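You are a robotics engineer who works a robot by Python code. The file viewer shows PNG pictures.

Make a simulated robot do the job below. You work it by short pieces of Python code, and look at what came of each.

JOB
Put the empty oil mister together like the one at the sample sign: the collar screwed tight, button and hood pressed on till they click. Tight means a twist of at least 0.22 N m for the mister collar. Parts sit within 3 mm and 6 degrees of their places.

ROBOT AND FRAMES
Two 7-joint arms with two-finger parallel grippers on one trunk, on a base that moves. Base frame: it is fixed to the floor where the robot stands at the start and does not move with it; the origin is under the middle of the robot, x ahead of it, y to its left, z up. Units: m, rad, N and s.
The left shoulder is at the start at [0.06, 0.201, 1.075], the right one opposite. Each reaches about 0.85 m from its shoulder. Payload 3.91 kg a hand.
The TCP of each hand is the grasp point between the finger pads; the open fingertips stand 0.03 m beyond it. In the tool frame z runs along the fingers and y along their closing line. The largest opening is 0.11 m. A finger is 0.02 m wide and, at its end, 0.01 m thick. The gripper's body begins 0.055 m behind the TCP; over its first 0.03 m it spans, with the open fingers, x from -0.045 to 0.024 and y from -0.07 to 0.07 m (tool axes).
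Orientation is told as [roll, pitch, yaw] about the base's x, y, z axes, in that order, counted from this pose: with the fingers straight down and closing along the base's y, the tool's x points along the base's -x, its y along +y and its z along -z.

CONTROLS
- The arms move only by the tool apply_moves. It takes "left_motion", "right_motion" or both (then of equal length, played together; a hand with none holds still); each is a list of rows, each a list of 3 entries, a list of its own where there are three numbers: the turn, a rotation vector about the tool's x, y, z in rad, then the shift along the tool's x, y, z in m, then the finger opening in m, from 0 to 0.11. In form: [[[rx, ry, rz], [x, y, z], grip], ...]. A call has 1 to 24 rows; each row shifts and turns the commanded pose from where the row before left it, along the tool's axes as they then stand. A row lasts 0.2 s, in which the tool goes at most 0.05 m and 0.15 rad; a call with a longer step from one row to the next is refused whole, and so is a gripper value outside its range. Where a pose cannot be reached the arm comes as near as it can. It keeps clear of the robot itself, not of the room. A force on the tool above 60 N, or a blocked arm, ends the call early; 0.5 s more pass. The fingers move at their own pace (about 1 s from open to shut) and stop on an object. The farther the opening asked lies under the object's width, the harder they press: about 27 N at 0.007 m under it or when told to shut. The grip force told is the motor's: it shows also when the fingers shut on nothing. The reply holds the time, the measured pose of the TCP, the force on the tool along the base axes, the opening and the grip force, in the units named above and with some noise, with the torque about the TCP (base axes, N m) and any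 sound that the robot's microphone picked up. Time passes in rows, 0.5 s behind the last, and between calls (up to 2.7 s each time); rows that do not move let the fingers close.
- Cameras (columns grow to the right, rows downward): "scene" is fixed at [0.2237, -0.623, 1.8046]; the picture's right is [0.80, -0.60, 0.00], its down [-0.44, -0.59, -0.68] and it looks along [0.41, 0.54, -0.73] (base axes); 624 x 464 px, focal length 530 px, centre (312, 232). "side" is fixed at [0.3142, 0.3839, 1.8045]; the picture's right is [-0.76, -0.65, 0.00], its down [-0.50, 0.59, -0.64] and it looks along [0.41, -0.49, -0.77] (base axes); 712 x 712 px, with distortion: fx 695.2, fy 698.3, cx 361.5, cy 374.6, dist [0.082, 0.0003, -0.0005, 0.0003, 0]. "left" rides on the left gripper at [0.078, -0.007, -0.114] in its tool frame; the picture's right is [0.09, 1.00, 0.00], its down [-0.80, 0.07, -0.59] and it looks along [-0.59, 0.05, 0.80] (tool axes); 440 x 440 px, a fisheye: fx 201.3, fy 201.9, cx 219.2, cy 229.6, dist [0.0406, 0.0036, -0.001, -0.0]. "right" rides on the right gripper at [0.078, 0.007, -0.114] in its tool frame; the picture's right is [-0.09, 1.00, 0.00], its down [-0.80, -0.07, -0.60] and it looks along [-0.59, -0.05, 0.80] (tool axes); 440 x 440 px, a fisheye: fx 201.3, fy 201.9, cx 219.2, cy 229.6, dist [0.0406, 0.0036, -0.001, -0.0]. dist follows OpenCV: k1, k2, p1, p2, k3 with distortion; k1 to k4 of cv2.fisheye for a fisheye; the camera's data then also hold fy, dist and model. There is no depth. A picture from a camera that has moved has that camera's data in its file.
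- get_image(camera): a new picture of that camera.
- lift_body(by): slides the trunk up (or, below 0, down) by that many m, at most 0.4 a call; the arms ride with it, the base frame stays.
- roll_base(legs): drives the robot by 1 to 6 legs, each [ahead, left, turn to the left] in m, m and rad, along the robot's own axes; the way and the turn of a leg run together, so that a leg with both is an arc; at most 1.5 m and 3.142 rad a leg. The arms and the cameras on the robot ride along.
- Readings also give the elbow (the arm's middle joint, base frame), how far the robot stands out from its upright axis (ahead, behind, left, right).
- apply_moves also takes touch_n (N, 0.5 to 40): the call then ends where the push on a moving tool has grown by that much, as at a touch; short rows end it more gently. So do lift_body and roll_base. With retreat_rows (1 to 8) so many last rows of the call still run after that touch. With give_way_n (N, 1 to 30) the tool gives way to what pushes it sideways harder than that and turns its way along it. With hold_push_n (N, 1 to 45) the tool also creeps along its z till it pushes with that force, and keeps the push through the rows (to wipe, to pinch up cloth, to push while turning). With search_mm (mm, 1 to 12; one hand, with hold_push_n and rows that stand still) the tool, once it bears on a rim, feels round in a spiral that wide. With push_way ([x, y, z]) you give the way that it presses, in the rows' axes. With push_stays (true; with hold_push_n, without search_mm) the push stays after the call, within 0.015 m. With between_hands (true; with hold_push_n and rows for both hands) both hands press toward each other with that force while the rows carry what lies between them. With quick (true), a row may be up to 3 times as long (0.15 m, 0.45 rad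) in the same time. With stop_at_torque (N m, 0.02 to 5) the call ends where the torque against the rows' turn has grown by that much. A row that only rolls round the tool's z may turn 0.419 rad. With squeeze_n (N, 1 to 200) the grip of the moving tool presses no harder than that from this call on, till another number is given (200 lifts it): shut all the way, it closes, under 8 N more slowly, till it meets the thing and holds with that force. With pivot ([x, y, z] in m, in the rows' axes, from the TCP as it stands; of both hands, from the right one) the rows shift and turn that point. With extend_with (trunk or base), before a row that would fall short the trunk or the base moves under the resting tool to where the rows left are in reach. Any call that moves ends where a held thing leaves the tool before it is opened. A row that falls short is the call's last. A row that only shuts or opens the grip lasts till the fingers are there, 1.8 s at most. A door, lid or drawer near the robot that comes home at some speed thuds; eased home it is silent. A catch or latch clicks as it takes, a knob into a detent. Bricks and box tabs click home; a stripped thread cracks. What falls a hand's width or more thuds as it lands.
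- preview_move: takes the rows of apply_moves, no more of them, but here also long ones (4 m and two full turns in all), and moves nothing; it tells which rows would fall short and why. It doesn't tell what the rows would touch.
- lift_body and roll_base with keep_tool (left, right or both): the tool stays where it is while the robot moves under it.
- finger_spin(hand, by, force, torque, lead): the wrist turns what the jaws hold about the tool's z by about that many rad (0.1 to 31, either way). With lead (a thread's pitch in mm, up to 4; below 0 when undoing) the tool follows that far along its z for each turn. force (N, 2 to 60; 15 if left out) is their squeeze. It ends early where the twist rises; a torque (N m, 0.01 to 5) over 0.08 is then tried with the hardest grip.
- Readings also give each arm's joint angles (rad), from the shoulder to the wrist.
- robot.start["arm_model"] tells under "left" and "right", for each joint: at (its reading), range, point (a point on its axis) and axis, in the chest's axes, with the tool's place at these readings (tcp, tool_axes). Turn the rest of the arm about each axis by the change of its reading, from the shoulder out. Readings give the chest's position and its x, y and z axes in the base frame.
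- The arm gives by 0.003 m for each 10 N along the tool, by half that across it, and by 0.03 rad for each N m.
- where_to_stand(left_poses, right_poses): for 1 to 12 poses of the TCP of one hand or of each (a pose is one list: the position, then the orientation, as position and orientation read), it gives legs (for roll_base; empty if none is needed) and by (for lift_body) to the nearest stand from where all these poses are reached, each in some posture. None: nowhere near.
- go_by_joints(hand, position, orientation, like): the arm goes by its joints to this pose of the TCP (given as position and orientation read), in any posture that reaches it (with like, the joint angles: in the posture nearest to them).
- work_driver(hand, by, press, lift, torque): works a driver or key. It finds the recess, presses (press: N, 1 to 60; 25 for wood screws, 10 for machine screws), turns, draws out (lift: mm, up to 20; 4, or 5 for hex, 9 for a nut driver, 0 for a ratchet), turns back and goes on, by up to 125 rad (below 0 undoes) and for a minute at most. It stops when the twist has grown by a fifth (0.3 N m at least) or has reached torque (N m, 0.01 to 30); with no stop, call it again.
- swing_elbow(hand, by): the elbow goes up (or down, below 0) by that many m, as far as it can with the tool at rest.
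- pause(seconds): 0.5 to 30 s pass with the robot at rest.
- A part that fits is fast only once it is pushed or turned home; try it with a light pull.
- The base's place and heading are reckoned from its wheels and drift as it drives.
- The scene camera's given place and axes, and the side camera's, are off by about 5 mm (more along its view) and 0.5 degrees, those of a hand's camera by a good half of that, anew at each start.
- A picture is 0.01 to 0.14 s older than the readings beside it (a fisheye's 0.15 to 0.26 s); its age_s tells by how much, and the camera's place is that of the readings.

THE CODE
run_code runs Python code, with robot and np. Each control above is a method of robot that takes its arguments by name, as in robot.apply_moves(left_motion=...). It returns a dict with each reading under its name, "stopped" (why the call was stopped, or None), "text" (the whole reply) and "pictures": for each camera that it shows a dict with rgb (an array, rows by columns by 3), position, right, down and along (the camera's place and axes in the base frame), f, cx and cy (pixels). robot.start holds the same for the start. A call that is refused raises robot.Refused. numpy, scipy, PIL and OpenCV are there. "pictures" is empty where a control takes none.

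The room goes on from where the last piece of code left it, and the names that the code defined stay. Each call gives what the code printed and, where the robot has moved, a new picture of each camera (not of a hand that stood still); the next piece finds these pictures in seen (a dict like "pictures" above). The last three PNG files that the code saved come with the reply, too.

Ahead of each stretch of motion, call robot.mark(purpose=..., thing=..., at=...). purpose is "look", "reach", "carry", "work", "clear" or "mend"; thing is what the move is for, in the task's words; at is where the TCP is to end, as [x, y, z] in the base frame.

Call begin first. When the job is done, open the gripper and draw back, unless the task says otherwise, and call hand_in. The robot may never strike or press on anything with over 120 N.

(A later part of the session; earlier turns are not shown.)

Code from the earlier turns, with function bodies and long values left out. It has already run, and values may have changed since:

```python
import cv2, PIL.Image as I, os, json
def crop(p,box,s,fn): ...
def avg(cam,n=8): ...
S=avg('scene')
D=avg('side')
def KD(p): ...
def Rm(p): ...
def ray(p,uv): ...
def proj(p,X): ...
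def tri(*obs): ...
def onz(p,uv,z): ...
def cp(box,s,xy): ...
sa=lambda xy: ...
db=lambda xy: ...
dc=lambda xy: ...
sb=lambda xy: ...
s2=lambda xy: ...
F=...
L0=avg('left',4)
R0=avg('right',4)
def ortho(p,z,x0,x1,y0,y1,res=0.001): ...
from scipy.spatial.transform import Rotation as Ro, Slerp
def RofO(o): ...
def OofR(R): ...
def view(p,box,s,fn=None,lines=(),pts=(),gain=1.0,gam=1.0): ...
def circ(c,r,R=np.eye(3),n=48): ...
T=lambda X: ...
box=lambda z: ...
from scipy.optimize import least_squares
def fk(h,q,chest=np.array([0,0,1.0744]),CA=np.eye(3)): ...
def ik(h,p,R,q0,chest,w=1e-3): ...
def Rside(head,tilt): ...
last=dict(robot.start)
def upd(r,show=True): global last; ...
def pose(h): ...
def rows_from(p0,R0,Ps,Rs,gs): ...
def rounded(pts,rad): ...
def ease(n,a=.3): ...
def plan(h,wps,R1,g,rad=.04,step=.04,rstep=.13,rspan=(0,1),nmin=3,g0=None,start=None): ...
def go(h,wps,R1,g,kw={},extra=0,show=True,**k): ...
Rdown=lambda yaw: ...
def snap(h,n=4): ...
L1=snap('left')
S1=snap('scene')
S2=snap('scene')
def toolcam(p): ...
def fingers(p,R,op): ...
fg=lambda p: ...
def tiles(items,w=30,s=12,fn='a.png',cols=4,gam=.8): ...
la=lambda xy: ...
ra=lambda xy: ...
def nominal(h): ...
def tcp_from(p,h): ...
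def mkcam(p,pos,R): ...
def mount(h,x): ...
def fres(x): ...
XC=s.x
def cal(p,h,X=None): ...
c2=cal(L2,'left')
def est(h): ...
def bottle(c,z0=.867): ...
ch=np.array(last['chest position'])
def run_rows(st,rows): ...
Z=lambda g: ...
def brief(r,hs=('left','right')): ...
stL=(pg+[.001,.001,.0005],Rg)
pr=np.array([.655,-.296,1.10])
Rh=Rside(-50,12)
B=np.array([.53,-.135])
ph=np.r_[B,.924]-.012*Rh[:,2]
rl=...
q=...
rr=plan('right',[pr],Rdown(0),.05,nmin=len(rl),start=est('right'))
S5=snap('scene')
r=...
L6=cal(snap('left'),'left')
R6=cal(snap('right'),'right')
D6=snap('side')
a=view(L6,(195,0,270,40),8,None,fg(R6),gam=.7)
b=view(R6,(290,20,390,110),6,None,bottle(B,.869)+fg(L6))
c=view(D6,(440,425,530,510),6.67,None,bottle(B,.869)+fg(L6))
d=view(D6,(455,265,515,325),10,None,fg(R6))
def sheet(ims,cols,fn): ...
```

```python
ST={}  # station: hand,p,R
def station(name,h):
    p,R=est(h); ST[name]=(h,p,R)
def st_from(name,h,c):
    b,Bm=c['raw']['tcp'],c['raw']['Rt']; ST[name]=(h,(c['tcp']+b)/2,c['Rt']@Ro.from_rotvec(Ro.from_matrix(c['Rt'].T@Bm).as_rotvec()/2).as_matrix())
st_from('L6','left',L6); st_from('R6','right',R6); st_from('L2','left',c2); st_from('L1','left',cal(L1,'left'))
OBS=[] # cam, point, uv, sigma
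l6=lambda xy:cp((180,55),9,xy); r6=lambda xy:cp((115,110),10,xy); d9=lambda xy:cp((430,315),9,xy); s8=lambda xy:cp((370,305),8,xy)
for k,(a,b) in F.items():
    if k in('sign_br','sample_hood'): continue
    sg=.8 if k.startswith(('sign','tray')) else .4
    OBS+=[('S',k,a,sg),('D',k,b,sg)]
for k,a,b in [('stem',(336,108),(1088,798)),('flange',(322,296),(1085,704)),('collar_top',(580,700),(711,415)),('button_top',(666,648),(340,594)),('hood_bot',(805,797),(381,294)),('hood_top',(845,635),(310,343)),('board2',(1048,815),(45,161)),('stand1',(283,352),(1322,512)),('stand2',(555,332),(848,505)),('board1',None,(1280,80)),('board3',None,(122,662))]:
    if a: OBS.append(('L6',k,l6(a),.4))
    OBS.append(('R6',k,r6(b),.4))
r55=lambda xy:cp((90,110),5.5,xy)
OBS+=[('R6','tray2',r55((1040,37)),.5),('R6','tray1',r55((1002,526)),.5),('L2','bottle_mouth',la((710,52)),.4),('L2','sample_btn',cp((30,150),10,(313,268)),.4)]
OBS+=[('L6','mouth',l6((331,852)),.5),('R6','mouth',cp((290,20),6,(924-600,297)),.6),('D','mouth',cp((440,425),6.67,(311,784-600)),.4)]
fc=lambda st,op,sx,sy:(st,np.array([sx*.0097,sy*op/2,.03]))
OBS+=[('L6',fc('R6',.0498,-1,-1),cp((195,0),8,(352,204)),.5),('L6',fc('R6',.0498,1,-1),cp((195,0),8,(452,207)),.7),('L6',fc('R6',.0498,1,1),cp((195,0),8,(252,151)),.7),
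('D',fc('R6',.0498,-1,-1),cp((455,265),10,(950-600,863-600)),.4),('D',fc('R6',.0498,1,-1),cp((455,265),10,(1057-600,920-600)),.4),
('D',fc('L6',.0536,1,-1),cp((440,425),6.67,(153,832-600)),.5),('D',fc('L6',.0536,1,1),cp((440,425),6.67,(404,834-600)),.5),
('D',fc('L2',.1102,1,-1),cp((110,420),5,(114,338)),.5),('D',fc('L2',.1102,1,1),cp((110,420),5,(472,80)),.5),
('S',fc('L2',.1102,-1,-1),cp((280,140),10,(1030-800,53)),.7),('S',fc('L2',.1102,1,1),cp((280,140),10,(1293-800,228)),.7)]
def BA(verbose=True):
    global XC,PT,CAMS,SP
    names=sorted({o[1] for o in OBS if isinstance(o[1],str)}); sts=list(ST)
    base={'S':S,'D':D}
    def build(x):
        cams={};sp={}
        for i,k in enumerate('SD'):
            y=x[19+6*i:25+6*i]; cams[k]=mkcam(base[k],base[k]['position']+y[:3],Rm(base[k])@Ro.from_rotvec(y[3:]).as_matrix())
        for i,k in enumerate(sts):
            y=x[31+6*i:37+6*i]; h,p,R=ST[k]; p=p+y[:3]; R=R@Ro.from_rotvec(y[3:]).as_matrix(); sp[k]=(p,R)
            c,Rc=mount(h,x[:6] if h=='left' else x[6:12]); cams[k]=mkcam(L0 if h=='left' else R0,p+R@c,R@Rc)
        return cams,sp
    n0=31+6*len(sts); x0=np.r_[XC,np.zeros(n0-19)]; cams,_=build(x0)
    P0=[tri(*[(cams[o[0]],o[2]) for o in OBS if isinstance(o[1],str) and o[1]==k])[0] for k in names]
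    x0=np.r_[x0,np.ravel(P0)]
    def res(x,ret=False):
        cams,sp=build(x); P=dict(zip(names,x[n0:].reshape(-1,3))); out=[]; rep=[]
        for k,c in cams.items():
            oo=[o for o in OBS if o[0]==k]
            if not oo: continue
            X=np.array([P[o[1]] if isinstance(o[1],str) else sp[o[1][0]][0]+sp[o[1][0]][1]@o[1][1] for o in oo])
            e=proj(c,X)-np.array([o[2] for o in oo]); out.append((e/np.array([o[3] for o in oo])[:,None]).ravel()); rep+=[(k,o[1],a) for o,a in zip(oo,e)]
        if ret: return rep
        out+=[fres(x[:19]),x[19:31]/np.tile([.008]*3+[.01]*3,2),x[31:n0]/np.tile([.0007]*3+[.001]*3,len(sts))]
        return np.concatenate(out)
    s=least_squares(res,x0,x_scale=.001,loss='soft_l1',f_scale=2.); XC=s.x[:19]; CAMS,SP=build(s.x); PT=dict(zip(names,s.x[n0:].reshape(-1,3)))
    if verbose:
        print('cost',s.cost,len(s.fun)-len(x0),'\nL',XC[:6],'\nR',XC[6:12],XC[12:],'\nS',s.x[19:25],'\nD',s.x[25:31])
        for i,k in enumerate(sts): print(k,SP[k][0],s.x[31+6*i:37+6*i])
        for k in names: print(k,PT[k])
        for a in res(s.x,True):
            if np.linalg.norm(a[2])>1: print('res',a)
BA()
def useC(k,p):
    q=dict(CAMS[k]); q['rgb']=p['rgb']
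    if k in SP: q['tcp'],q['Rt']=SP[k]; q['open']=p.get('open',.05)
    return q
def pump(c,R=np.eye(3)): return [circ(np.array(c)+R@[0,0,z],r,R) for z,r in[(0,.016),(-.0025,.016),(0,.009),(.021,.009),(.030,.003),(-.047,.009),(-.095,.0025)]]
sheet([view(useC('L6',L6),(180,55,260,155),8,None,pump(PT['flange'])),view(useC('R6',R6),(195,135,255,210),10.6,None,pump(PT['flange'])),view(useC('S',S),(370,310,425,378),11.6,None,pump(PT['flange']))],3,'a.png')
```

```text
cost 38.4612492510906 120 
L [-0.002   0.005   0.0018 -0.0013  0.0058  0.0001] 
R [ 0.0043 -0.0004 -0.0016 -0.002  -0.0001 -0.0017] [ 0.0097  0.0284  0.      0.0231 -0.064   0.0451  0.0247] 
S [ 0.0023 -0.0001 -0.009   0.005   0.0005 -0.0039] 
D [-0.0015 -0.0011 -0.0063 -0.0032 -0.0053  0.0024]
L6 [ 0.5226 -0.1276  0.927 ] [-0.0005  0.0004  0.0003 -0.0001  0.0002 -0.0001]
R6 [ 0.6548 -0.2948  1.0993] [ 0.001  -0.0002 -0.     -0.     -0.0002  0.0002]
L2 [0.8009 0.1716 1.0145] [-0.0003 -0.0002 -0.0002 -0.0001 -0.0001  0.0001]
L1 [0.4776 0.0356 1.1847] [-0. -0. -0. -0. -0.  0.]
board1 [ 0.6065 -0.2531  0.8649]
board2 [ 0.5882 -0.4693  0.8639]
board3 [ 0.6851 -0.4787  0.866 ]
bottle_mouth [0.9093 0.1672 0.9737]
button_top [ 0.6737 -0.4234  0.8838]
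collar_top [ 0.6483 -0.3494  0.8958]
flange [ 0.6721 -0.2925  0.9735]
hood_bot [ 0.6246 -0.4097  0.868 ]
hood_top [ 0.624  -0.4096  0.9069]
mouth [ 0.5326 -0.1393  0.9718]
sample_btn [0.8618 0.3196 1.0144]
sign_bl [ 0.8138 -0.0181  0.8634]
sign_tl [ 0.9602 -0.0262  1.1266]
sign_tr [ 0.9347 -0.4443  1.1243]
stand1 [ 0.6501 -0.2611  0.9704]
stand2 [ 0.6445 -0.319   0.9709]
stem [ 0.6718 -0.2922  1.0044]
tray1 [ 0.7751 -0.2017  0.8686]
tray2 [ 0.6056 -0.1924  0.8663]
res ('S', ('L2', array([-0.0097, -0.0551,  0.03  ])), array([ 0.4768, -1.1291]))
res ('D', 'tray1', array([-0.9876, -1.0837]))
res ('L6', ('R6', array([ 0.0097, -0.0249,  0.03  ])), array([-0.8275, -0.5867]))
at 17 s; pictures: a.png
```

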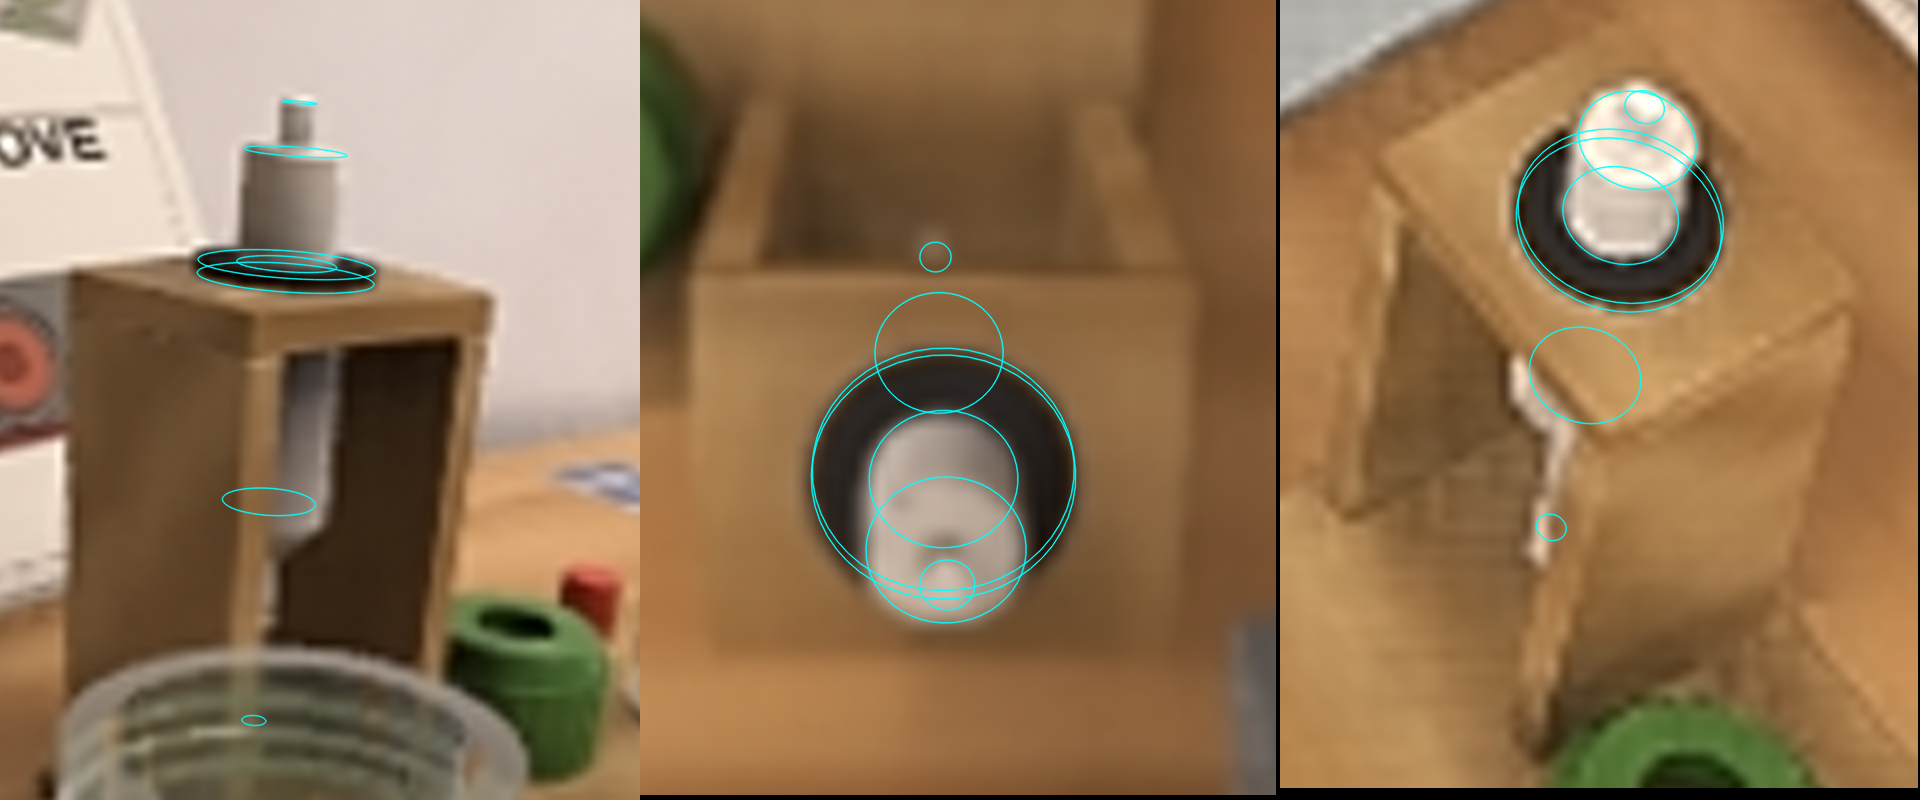

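```python
pp=np.array([.672,-.2924,1.006])
robot.mark(purpose='reach',thing='mister pump',at=pp.tolist())
r=go('right',[pp+[0,0,.04],pp],Rdown(0),.036,rad=.03,step=.025,start=SP['R6'],show=False); brief(r,['right'])
def look(hs=('left','right')):
    o=[cal(snap(h),h) for h in hs]
    for h,c in zip(hs,o):
        b,Bm=c['raw']['tcp'],c['raw']['Rt']; p=(c['tcp']+b)/2; c['position']=c['position']+p-c['tcp']; c['tcp']=p
    return o
L7,R7=look(); print(L7['tcp'],R7['tcp'],OofR(R7['Rt']))
sheet([view(useC('L6',L7),(180,35,260,125),8,None,pump(PT['flange'])+fg(R7)),view(R7,(175,165,270,270),7,None,pump(PT['flange'])+fg(R7))],2,'a.png')
```

```text
t 18.0 stopped None
right [0.6704, -0.2913, 1.0059] [-0.001, 0.004, -0.001] F [0.0, 0.1, -0.5] M [0.01, 0.01, 0.0] open 0.0358 0.0 q [0.232, 0.698, 0.283, 1.216, -0.557, 1.292, 0.157] [0.3733, -0.3356, 1.3002]
  > right joints allow a turn about the tool's z of: [3.665, -3.316]
[ 0.5232 -0.128   0.9267] [ 0.6702 -0.2915  1.0056] [-0.0012  0.005  -0.002 ]
at 18 s; pictures: scene, right, side, a.png
```

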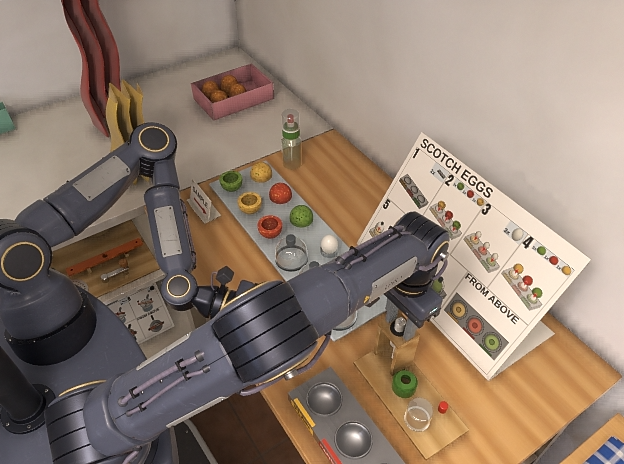

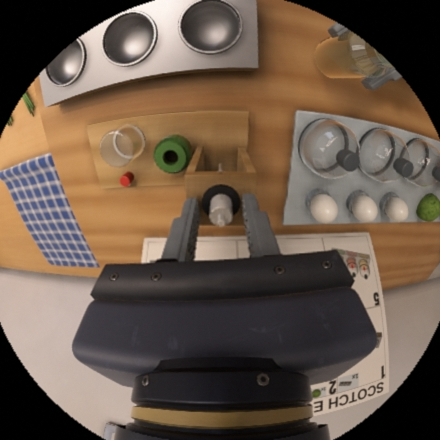

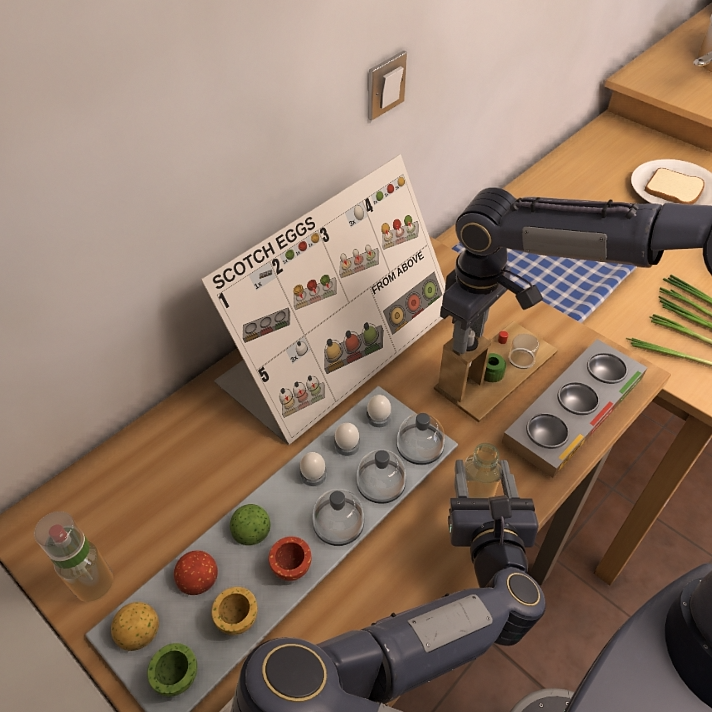

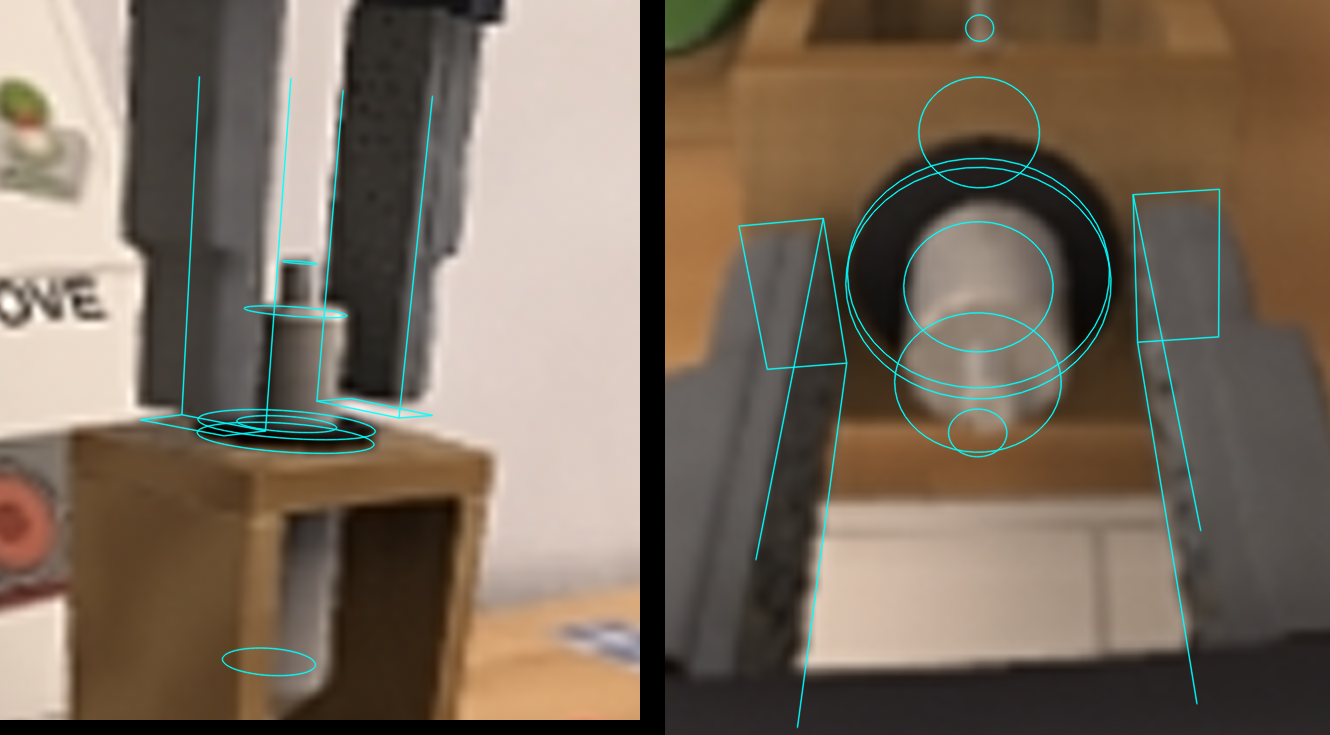

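```python
CMD={'right':(pp.copy(),Rdown(0))}
def mv(wps,R1,g,kw={},extra=0,h='right',pre=[],**k):
    rows=list(pre)+plan(h,wps,R1,g,start=CMD[h],**k)+[Z(g)]*extra; assert len(rows)<=24,len(rows)
    r=upd(robot.apply_moves(**{h+'_motion':rows},**kw),False); brief(r)
    if r['stopped']: CMD[h]=(est(h)[0],CMD[h][1] if R1 is None else est(h)[1])
    else: CMD[h]=(np.array(wps[-1],float),CMD[h][1] if R1 is None else R1)
    return r
r=upd(robot.apply_moves(right_motion=[Z(0.0)]),False); brief(r,['right'])
assert .013<r['right_opening']<.021
L8,R8=look()
M=np.array([.5326,-.1393,.972])
robot.mark(purpose='carry',thing='mister pump',at=[M[0],M[1],1.007])
r=mv([pp+[0,0,.135],[M[0],M[1],1.141],[M[0],M[1],1.12]],None,0.0,rad=[.025,.02],step=.028)
L9,R9=look(); D9=snap('side')
fl=CMD['right'][0]+[0,0,-.0335]
def bottle(c,z0=.8635): return [circ([c[0],c[1],z0+z],r) for z,r in[(0,.027),(.074,.027),(.086,.016),(.1085,.0162),(.1085,.013)]]
sheet([view(useC('L6',L9),(160,0,280,190),4.5,None,pump(fl)+bottle(M)),view(R9,(175,130,270,250),7,None,pump(fl)+bottle(M)),view(useC('D',D9),(450,370,550,500),6.5,None,pump(fl)+bottle(M))],3,'a.png')
```

```text
t 19.0 stopped None
right [0.67, -0.2918, 1.0056] [0.002, 0.0, -0.001] F [-0.8, 0.2, 0.4] M [-0.03, -0.02, 0.01] open 0.0161 26.9 q [0.239, 0.695, 0.286, 1.22, -0.552, 1.283, 0.152] [0.371, -0.339, 1.3004]
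  > right joints allow a turn about the tool's z of: [3.665, -3.316]
t 22.5 stopped None
left [0.5232, -0.1278, 0.9265] [-0.036, 1.358, 2.241] F [0.0, 0.1, -1.1] M [0.03, 0.0, 0.04] open 0.0536 26.8 q [0.236, 1.41, 0.77, 2.161, -0.216, -1.012, 1.929] [0.4865, 0.2943, 1.0995]
right [0.5321, -0.138, 1.1211] [0.002, 0.0, -0.001] F [-0.3, 0.8, -0.2] M [-0.04, 0.0, 0.02] open 0.0161 26.8 q [-0.058, 0.325, 0.407, 1.614, -0.443, 1.405, 0.571] [0.2677, -0.3042, 1.3781]
  > right joints allow a turn about the tool's z of: [2.618, -4.014]
at 23 s; pictures: scene, right, side, a.png
```

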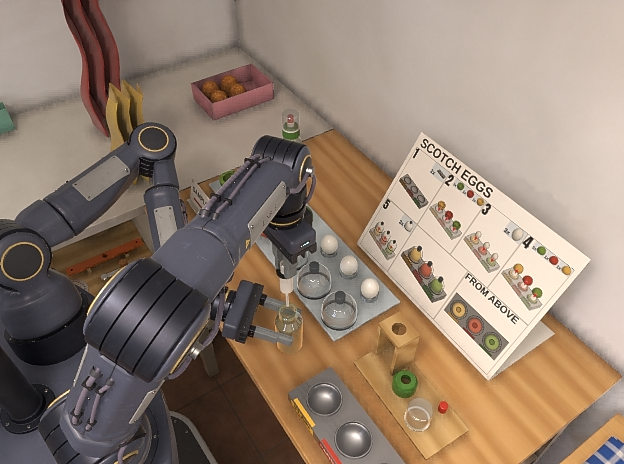

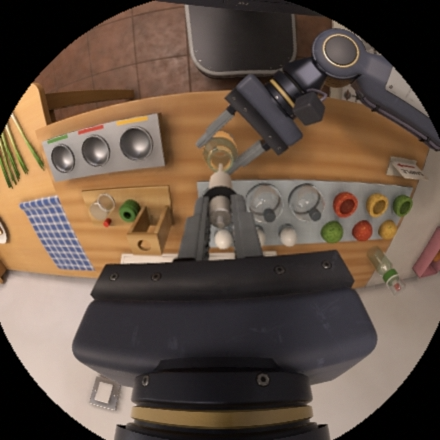

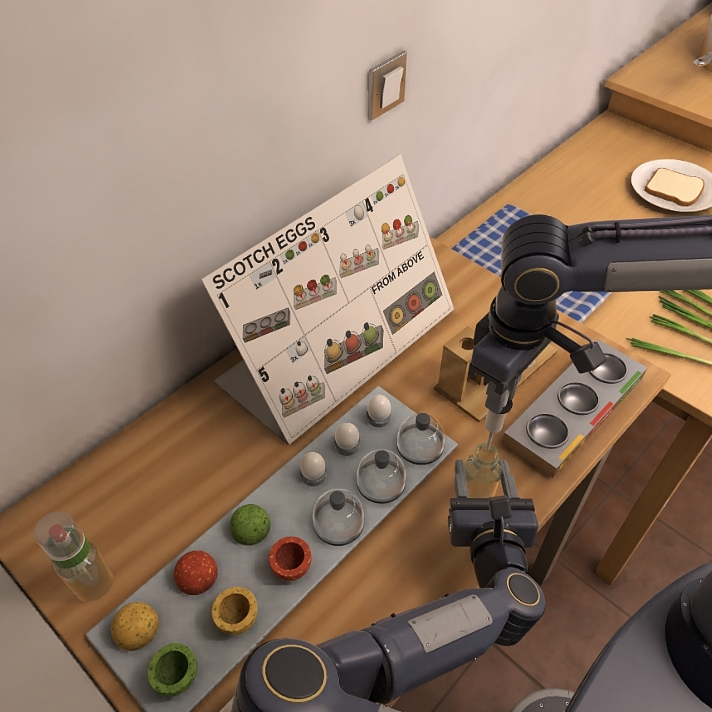

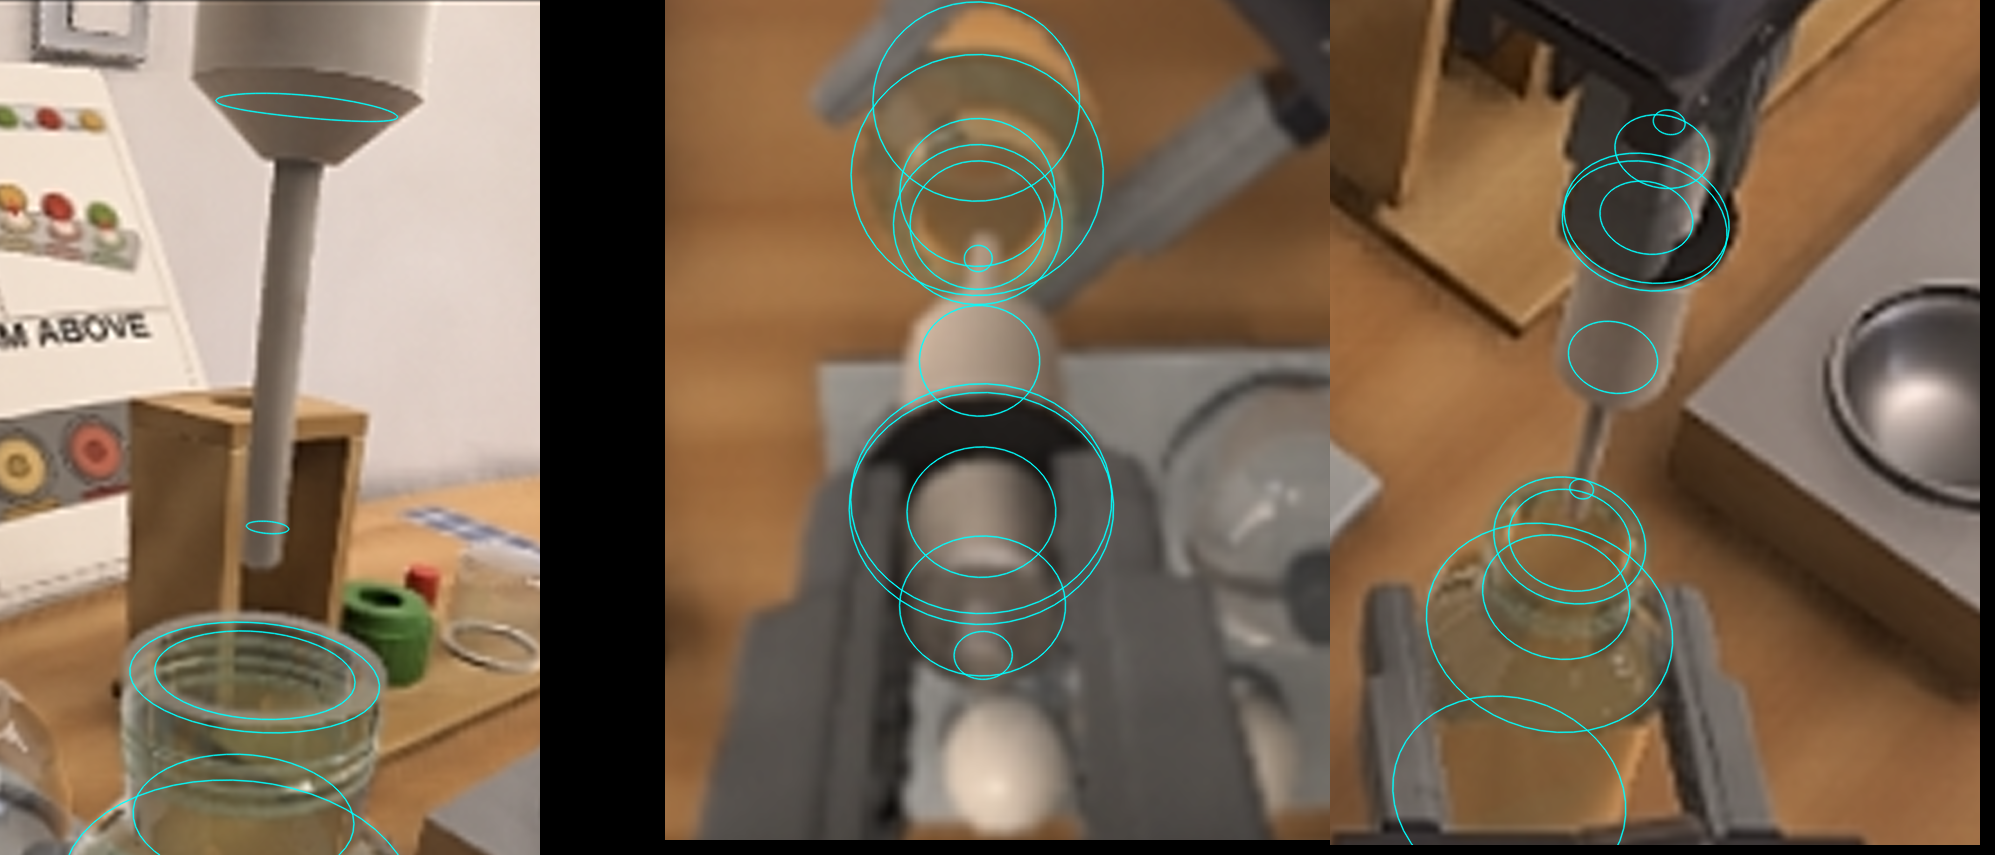

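```python
r=mv([[M[0],M[1],1.016]],None,0.0,step=.016,kw=dict(give_way_n=4))
if not r['stopped']:
    r=upd(robot.apply_moves(right_motion=[[[0,0,0],[0,0,.002],0.0]]*6,touch_n=3),False); brief(r)
L10,R10=look(); print(R10['tcp'])
fl=M+[0,0,.003]
sheet([view(useC('L6',L10),(160,40,280,210),5,None,pump(fl)+bottle(M)+fg(R10)),view(R10,(175,130,270,250),7,None,pump(fl)+bottle(M))],2,'a.png')
```

```text
t 24.7 stopped None
left [0.5232, -0.1278, 0.9265] [-0.036, 1.358, 2.241] F [0.1, -0.1, -1.1] M [-0.01, -0.03, 0.03] open 0.0536 27.3 q [0.236, 1.41, 0.77, 2.162, -0.216, -1.012, 1.929] [0.4865, 0.2943, 1.0995]
right [0.5311, -0.1378, 1.0158] [0.002, 0.0, -0.001] F [-1.3, 0.8, -0.7] M [-0.01, 0.01, 0.01] open 0.0161 27.0 q [-0.023, 0.438, 0.34, 1.812, -0.531, 1.098, 0.63] [0.3056, -0.3033, 1.3626]
  > right joints allow a turn about the tool's z of: [3.84, -4.014]
t 26.5 stopped stopped in row 6 (right hand): the force on the tool changed by as much as was asked; the commanded pose now lies on the row's line, as far along as the tool got
left [0.5233, -0.1278, 0.9265] [-0.034, 1.357, 2.245] F [0.3, -0.7, -2.1] M [0.01, 0.0, 0.02] open 0.0536 26.3 q [0.236, 1.41, 0.77, 2.161, -0.215, -1.012, 1.929] [0.4865, 0.2943, 1.0995]
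right [0.5316, -0.1393, 1.0079] [0.002, 0.0, -0.001] F [-0.6, 0.4, 0.5] M [0.0, 0.04, 0.01] open 0.0161 26.7 q [-0.021, 0.449, 0.332, 1.822, -0.538, 1.077, 0.634] [0.3081, -0.2984, 1.3618]
  > right joints allow a turn about the tool's z of: [3.84, -4.014]
  > stopped in row 6 (right hand): the force on the tool changed by as much as was asked; the commanded pose now lies on the row's line, as far along as the tool got
[ 0.5321 -0.1394  1.0081]
at 26 s; pictures: scene, right, side, a.png
```

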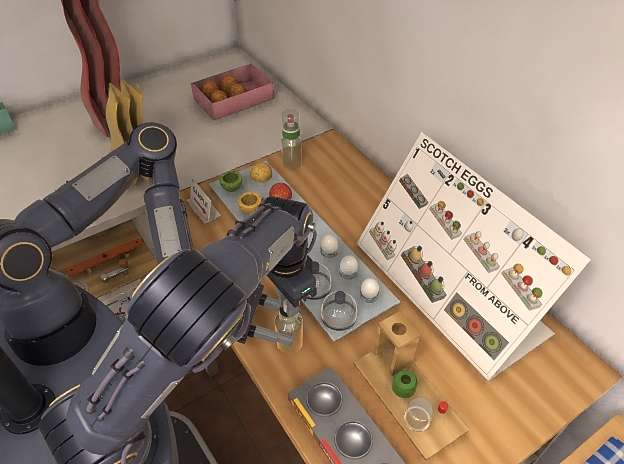

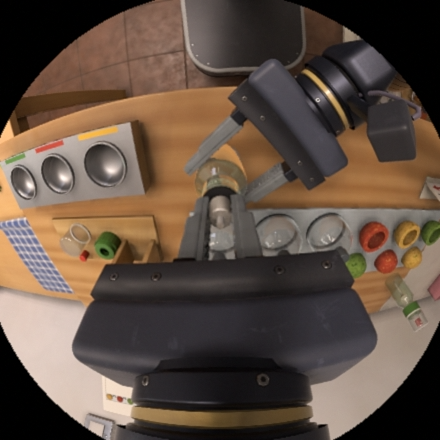

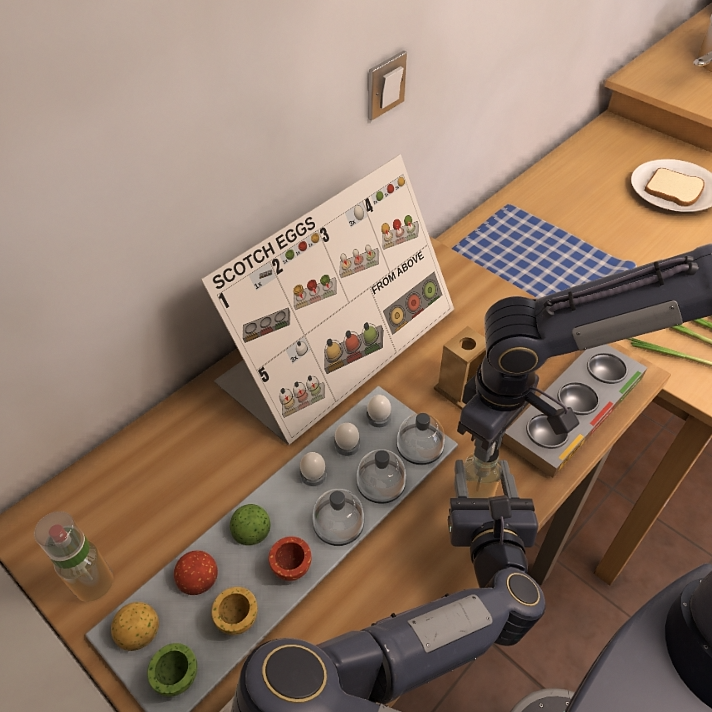

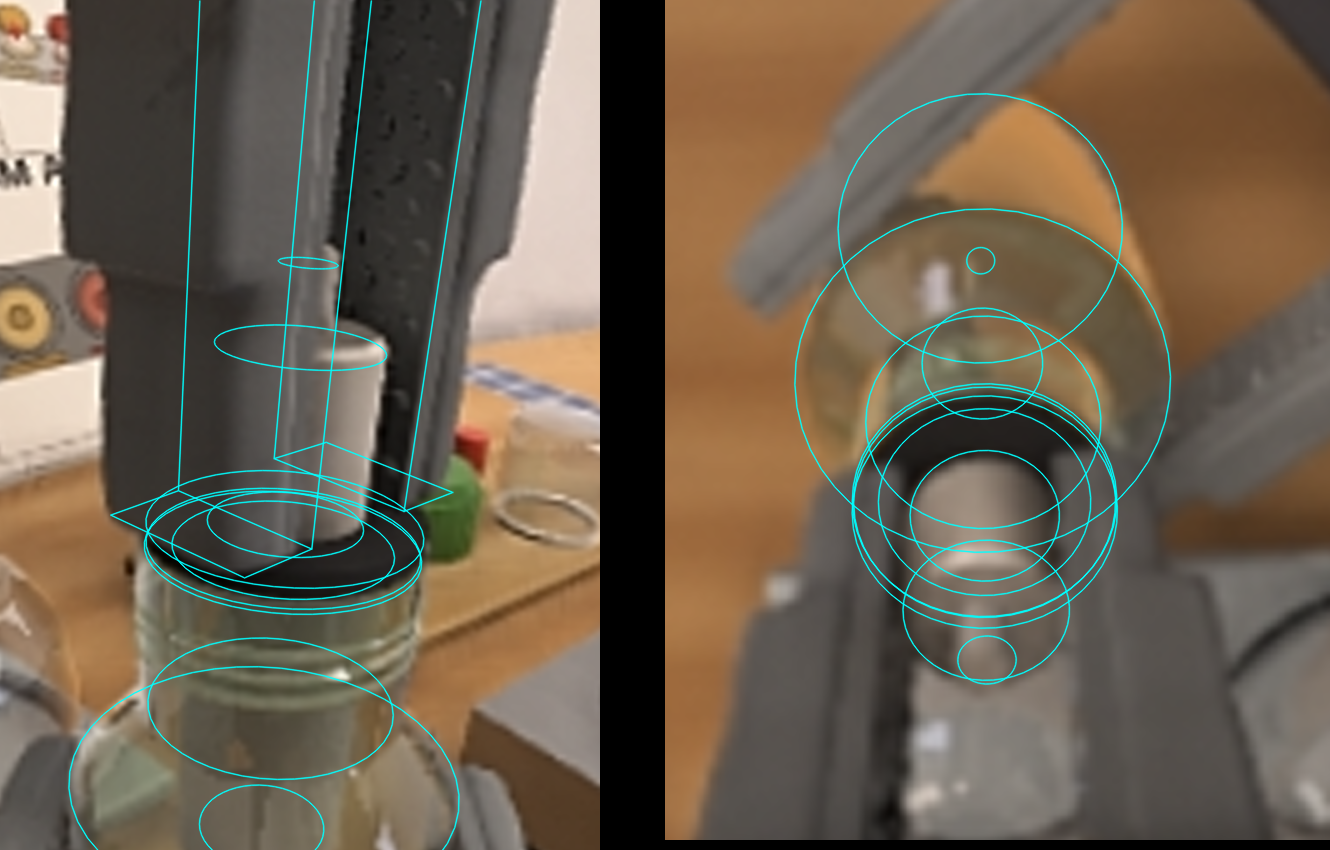

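```python
CMD['right']=(np.array([M[0],M[1],1.008]),Rdown(0))
robot.mark(purpose='clear',thing='mister pump',at=[M[0],M[1],1.06])
r=upd(robot.apply_moves(right_motion=[Z(.032)]),False); brief(r,['right'])
pc=np.array([.6483,-.3494,.900])
robot.mark(purpose='reach',thing='mister collar',at=pc.tolist())
r=mv([[M[0],M[1],1.075],[pc[0],pc[1],1.06],[pc[0],pc[1],.95]],Rdown(-100),.066,rad=[.03,.05],step=.04,rstep=.145,rspan=(.1,.85))
L11,R11=look(); print(R11['tcp'],OofR(R11['Rt']))
def atcmd(c,h='right'):
    p,R=CMD[h]; a,Rc=mount(h,XC[6:12]); q=mkcam(c,p+R@a,R@Rc); q['tcp'],q['Rt']=p,R; return q
def collar(c,R=np.eye(3)): return [circ(np.array(c)+R@[0,0,z],r,R) for z,r in[(0,.0095),(0,.019),(-.009,.023),(-.031,.023)]]
sheet([view(useC('L6',L11),(160,60,280,210),5.5,None,pump(M+[0,0,.002])[:5]),view(atcmd(R11),(160,110,290,250),6,None,collar(PT['collar_top'])+fg(atcmd(R11)),[PT['stand2'],PT['stand1']])],2,'a.png')
```

```text
t 27.2 stopped None
right [0.5316, -0.1393, 1.0076] [0.002, 0.002, -0.001] F [0.5, 0.8, 0.2] M [-0.03, -0.01, 0.0] open 0.0314 0.1 q [-0.019, 0.45, 0.332, 1.822, -0.538, 1.077, 0.634] [0.3081, -0.2984, 1.3618]
  > right joints allow a turn about the tool's z of: [3.84, -4.014]
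t 31.7 stopped None
left [0.5232, -0.1281, 0.9265] [-0.036, 1.358, 2.241] F [0.0, 0.4, -1.0] M [0.02, 0.0, 0.0] open 0.0536 27.0 q [0.236, 1.41, 0.768, 2.162, -0.216, -1.014, 1.929] [0.4865, 0.2943, 1.0995]
right [0.648, -0.348, 0.9491] [0.001, 0.0, -1.745] F [0.2, 0.3, 0.8] M [0.0, -0.01, -0.03] open 0.0657 0.1 q [0.18, 0.689, -0.068, 1.326, -0.34, 1.066, 1.669] [0.3706, -0.3226, 1.3053]
  > right joints allow a turn about the tool's z of: [2.094, -5.061]
[ 0.6486 -0.3485  0.9493] [-0.0013 -0.0006 -1.7452]
at 32 s; pictures: scene, right, side, a.png
```

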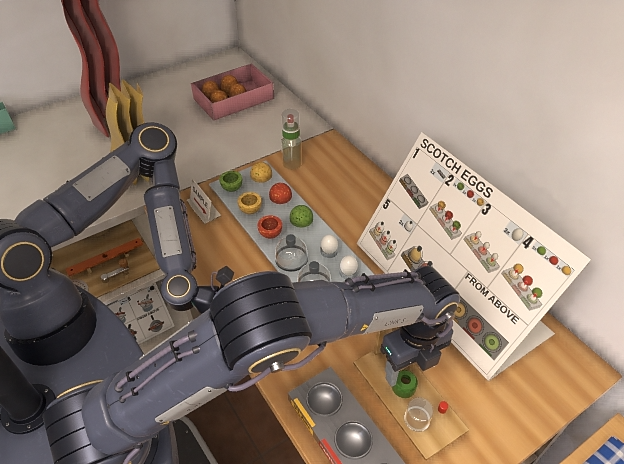

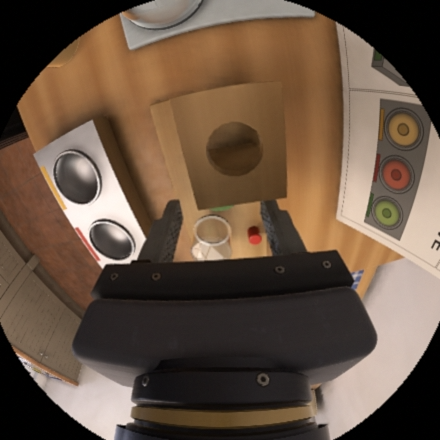

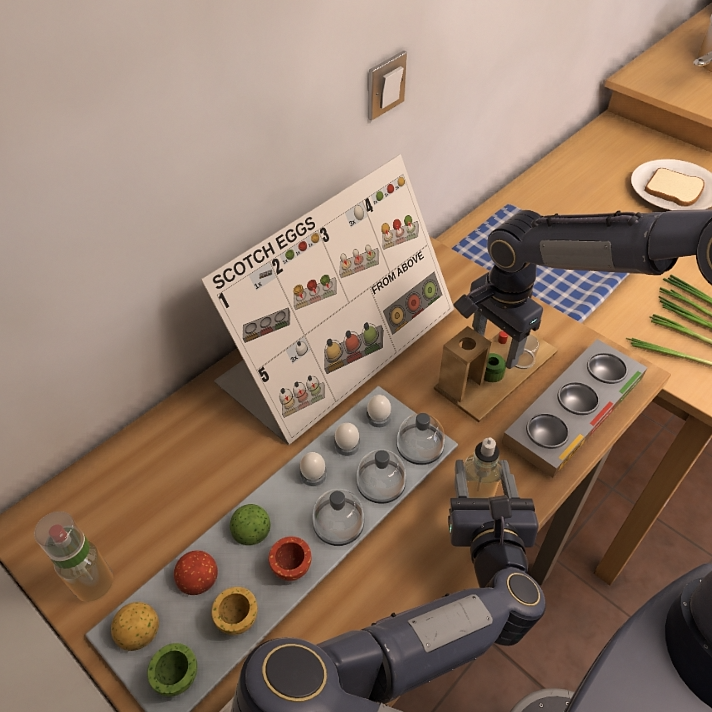

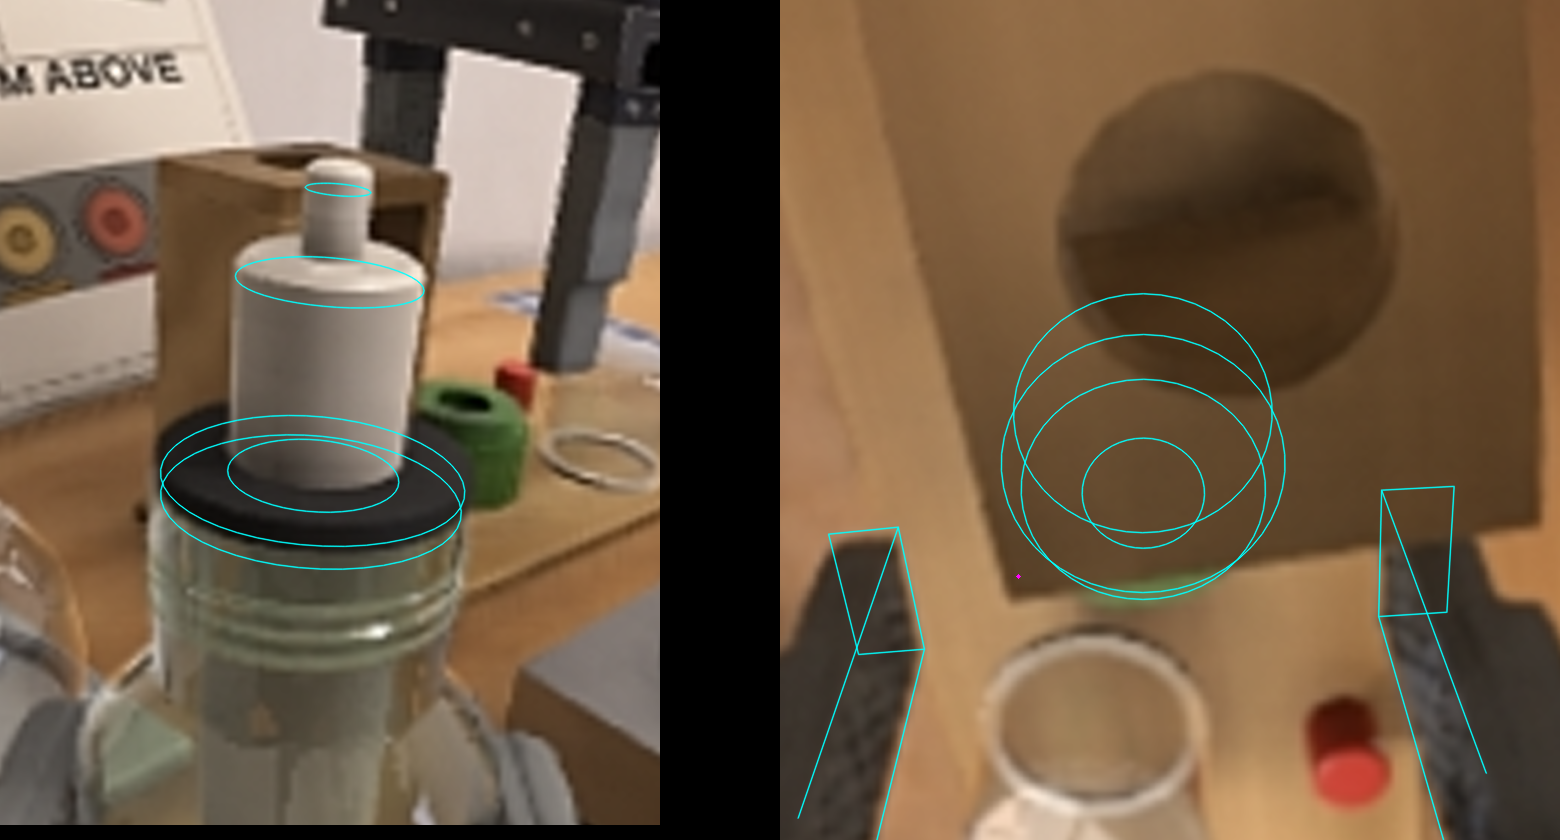

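```python
view(R7,(85,100,265,230),8,'a.png',gam=.8)
S11=snap('scene');D11=snap('side'); c=atcmd(R11)
sheet([view(useC('S',S11),(370,340,460,435),8,None,collar(PT['collar_top'])+fg(c)),view(useC('D',D11),(460,305,550,400),8,None,collar(PT['collar_top'])+fg(c))],2,'b.png')
view(useC('L6',L11),(180,50,300,170),9,'c.png',collar(PT['collar_top'])+fg(c),[PT['stand2'],PT['stand1']])
```

```text
at 32 s; pictures: a.png, b.png, c.png
```

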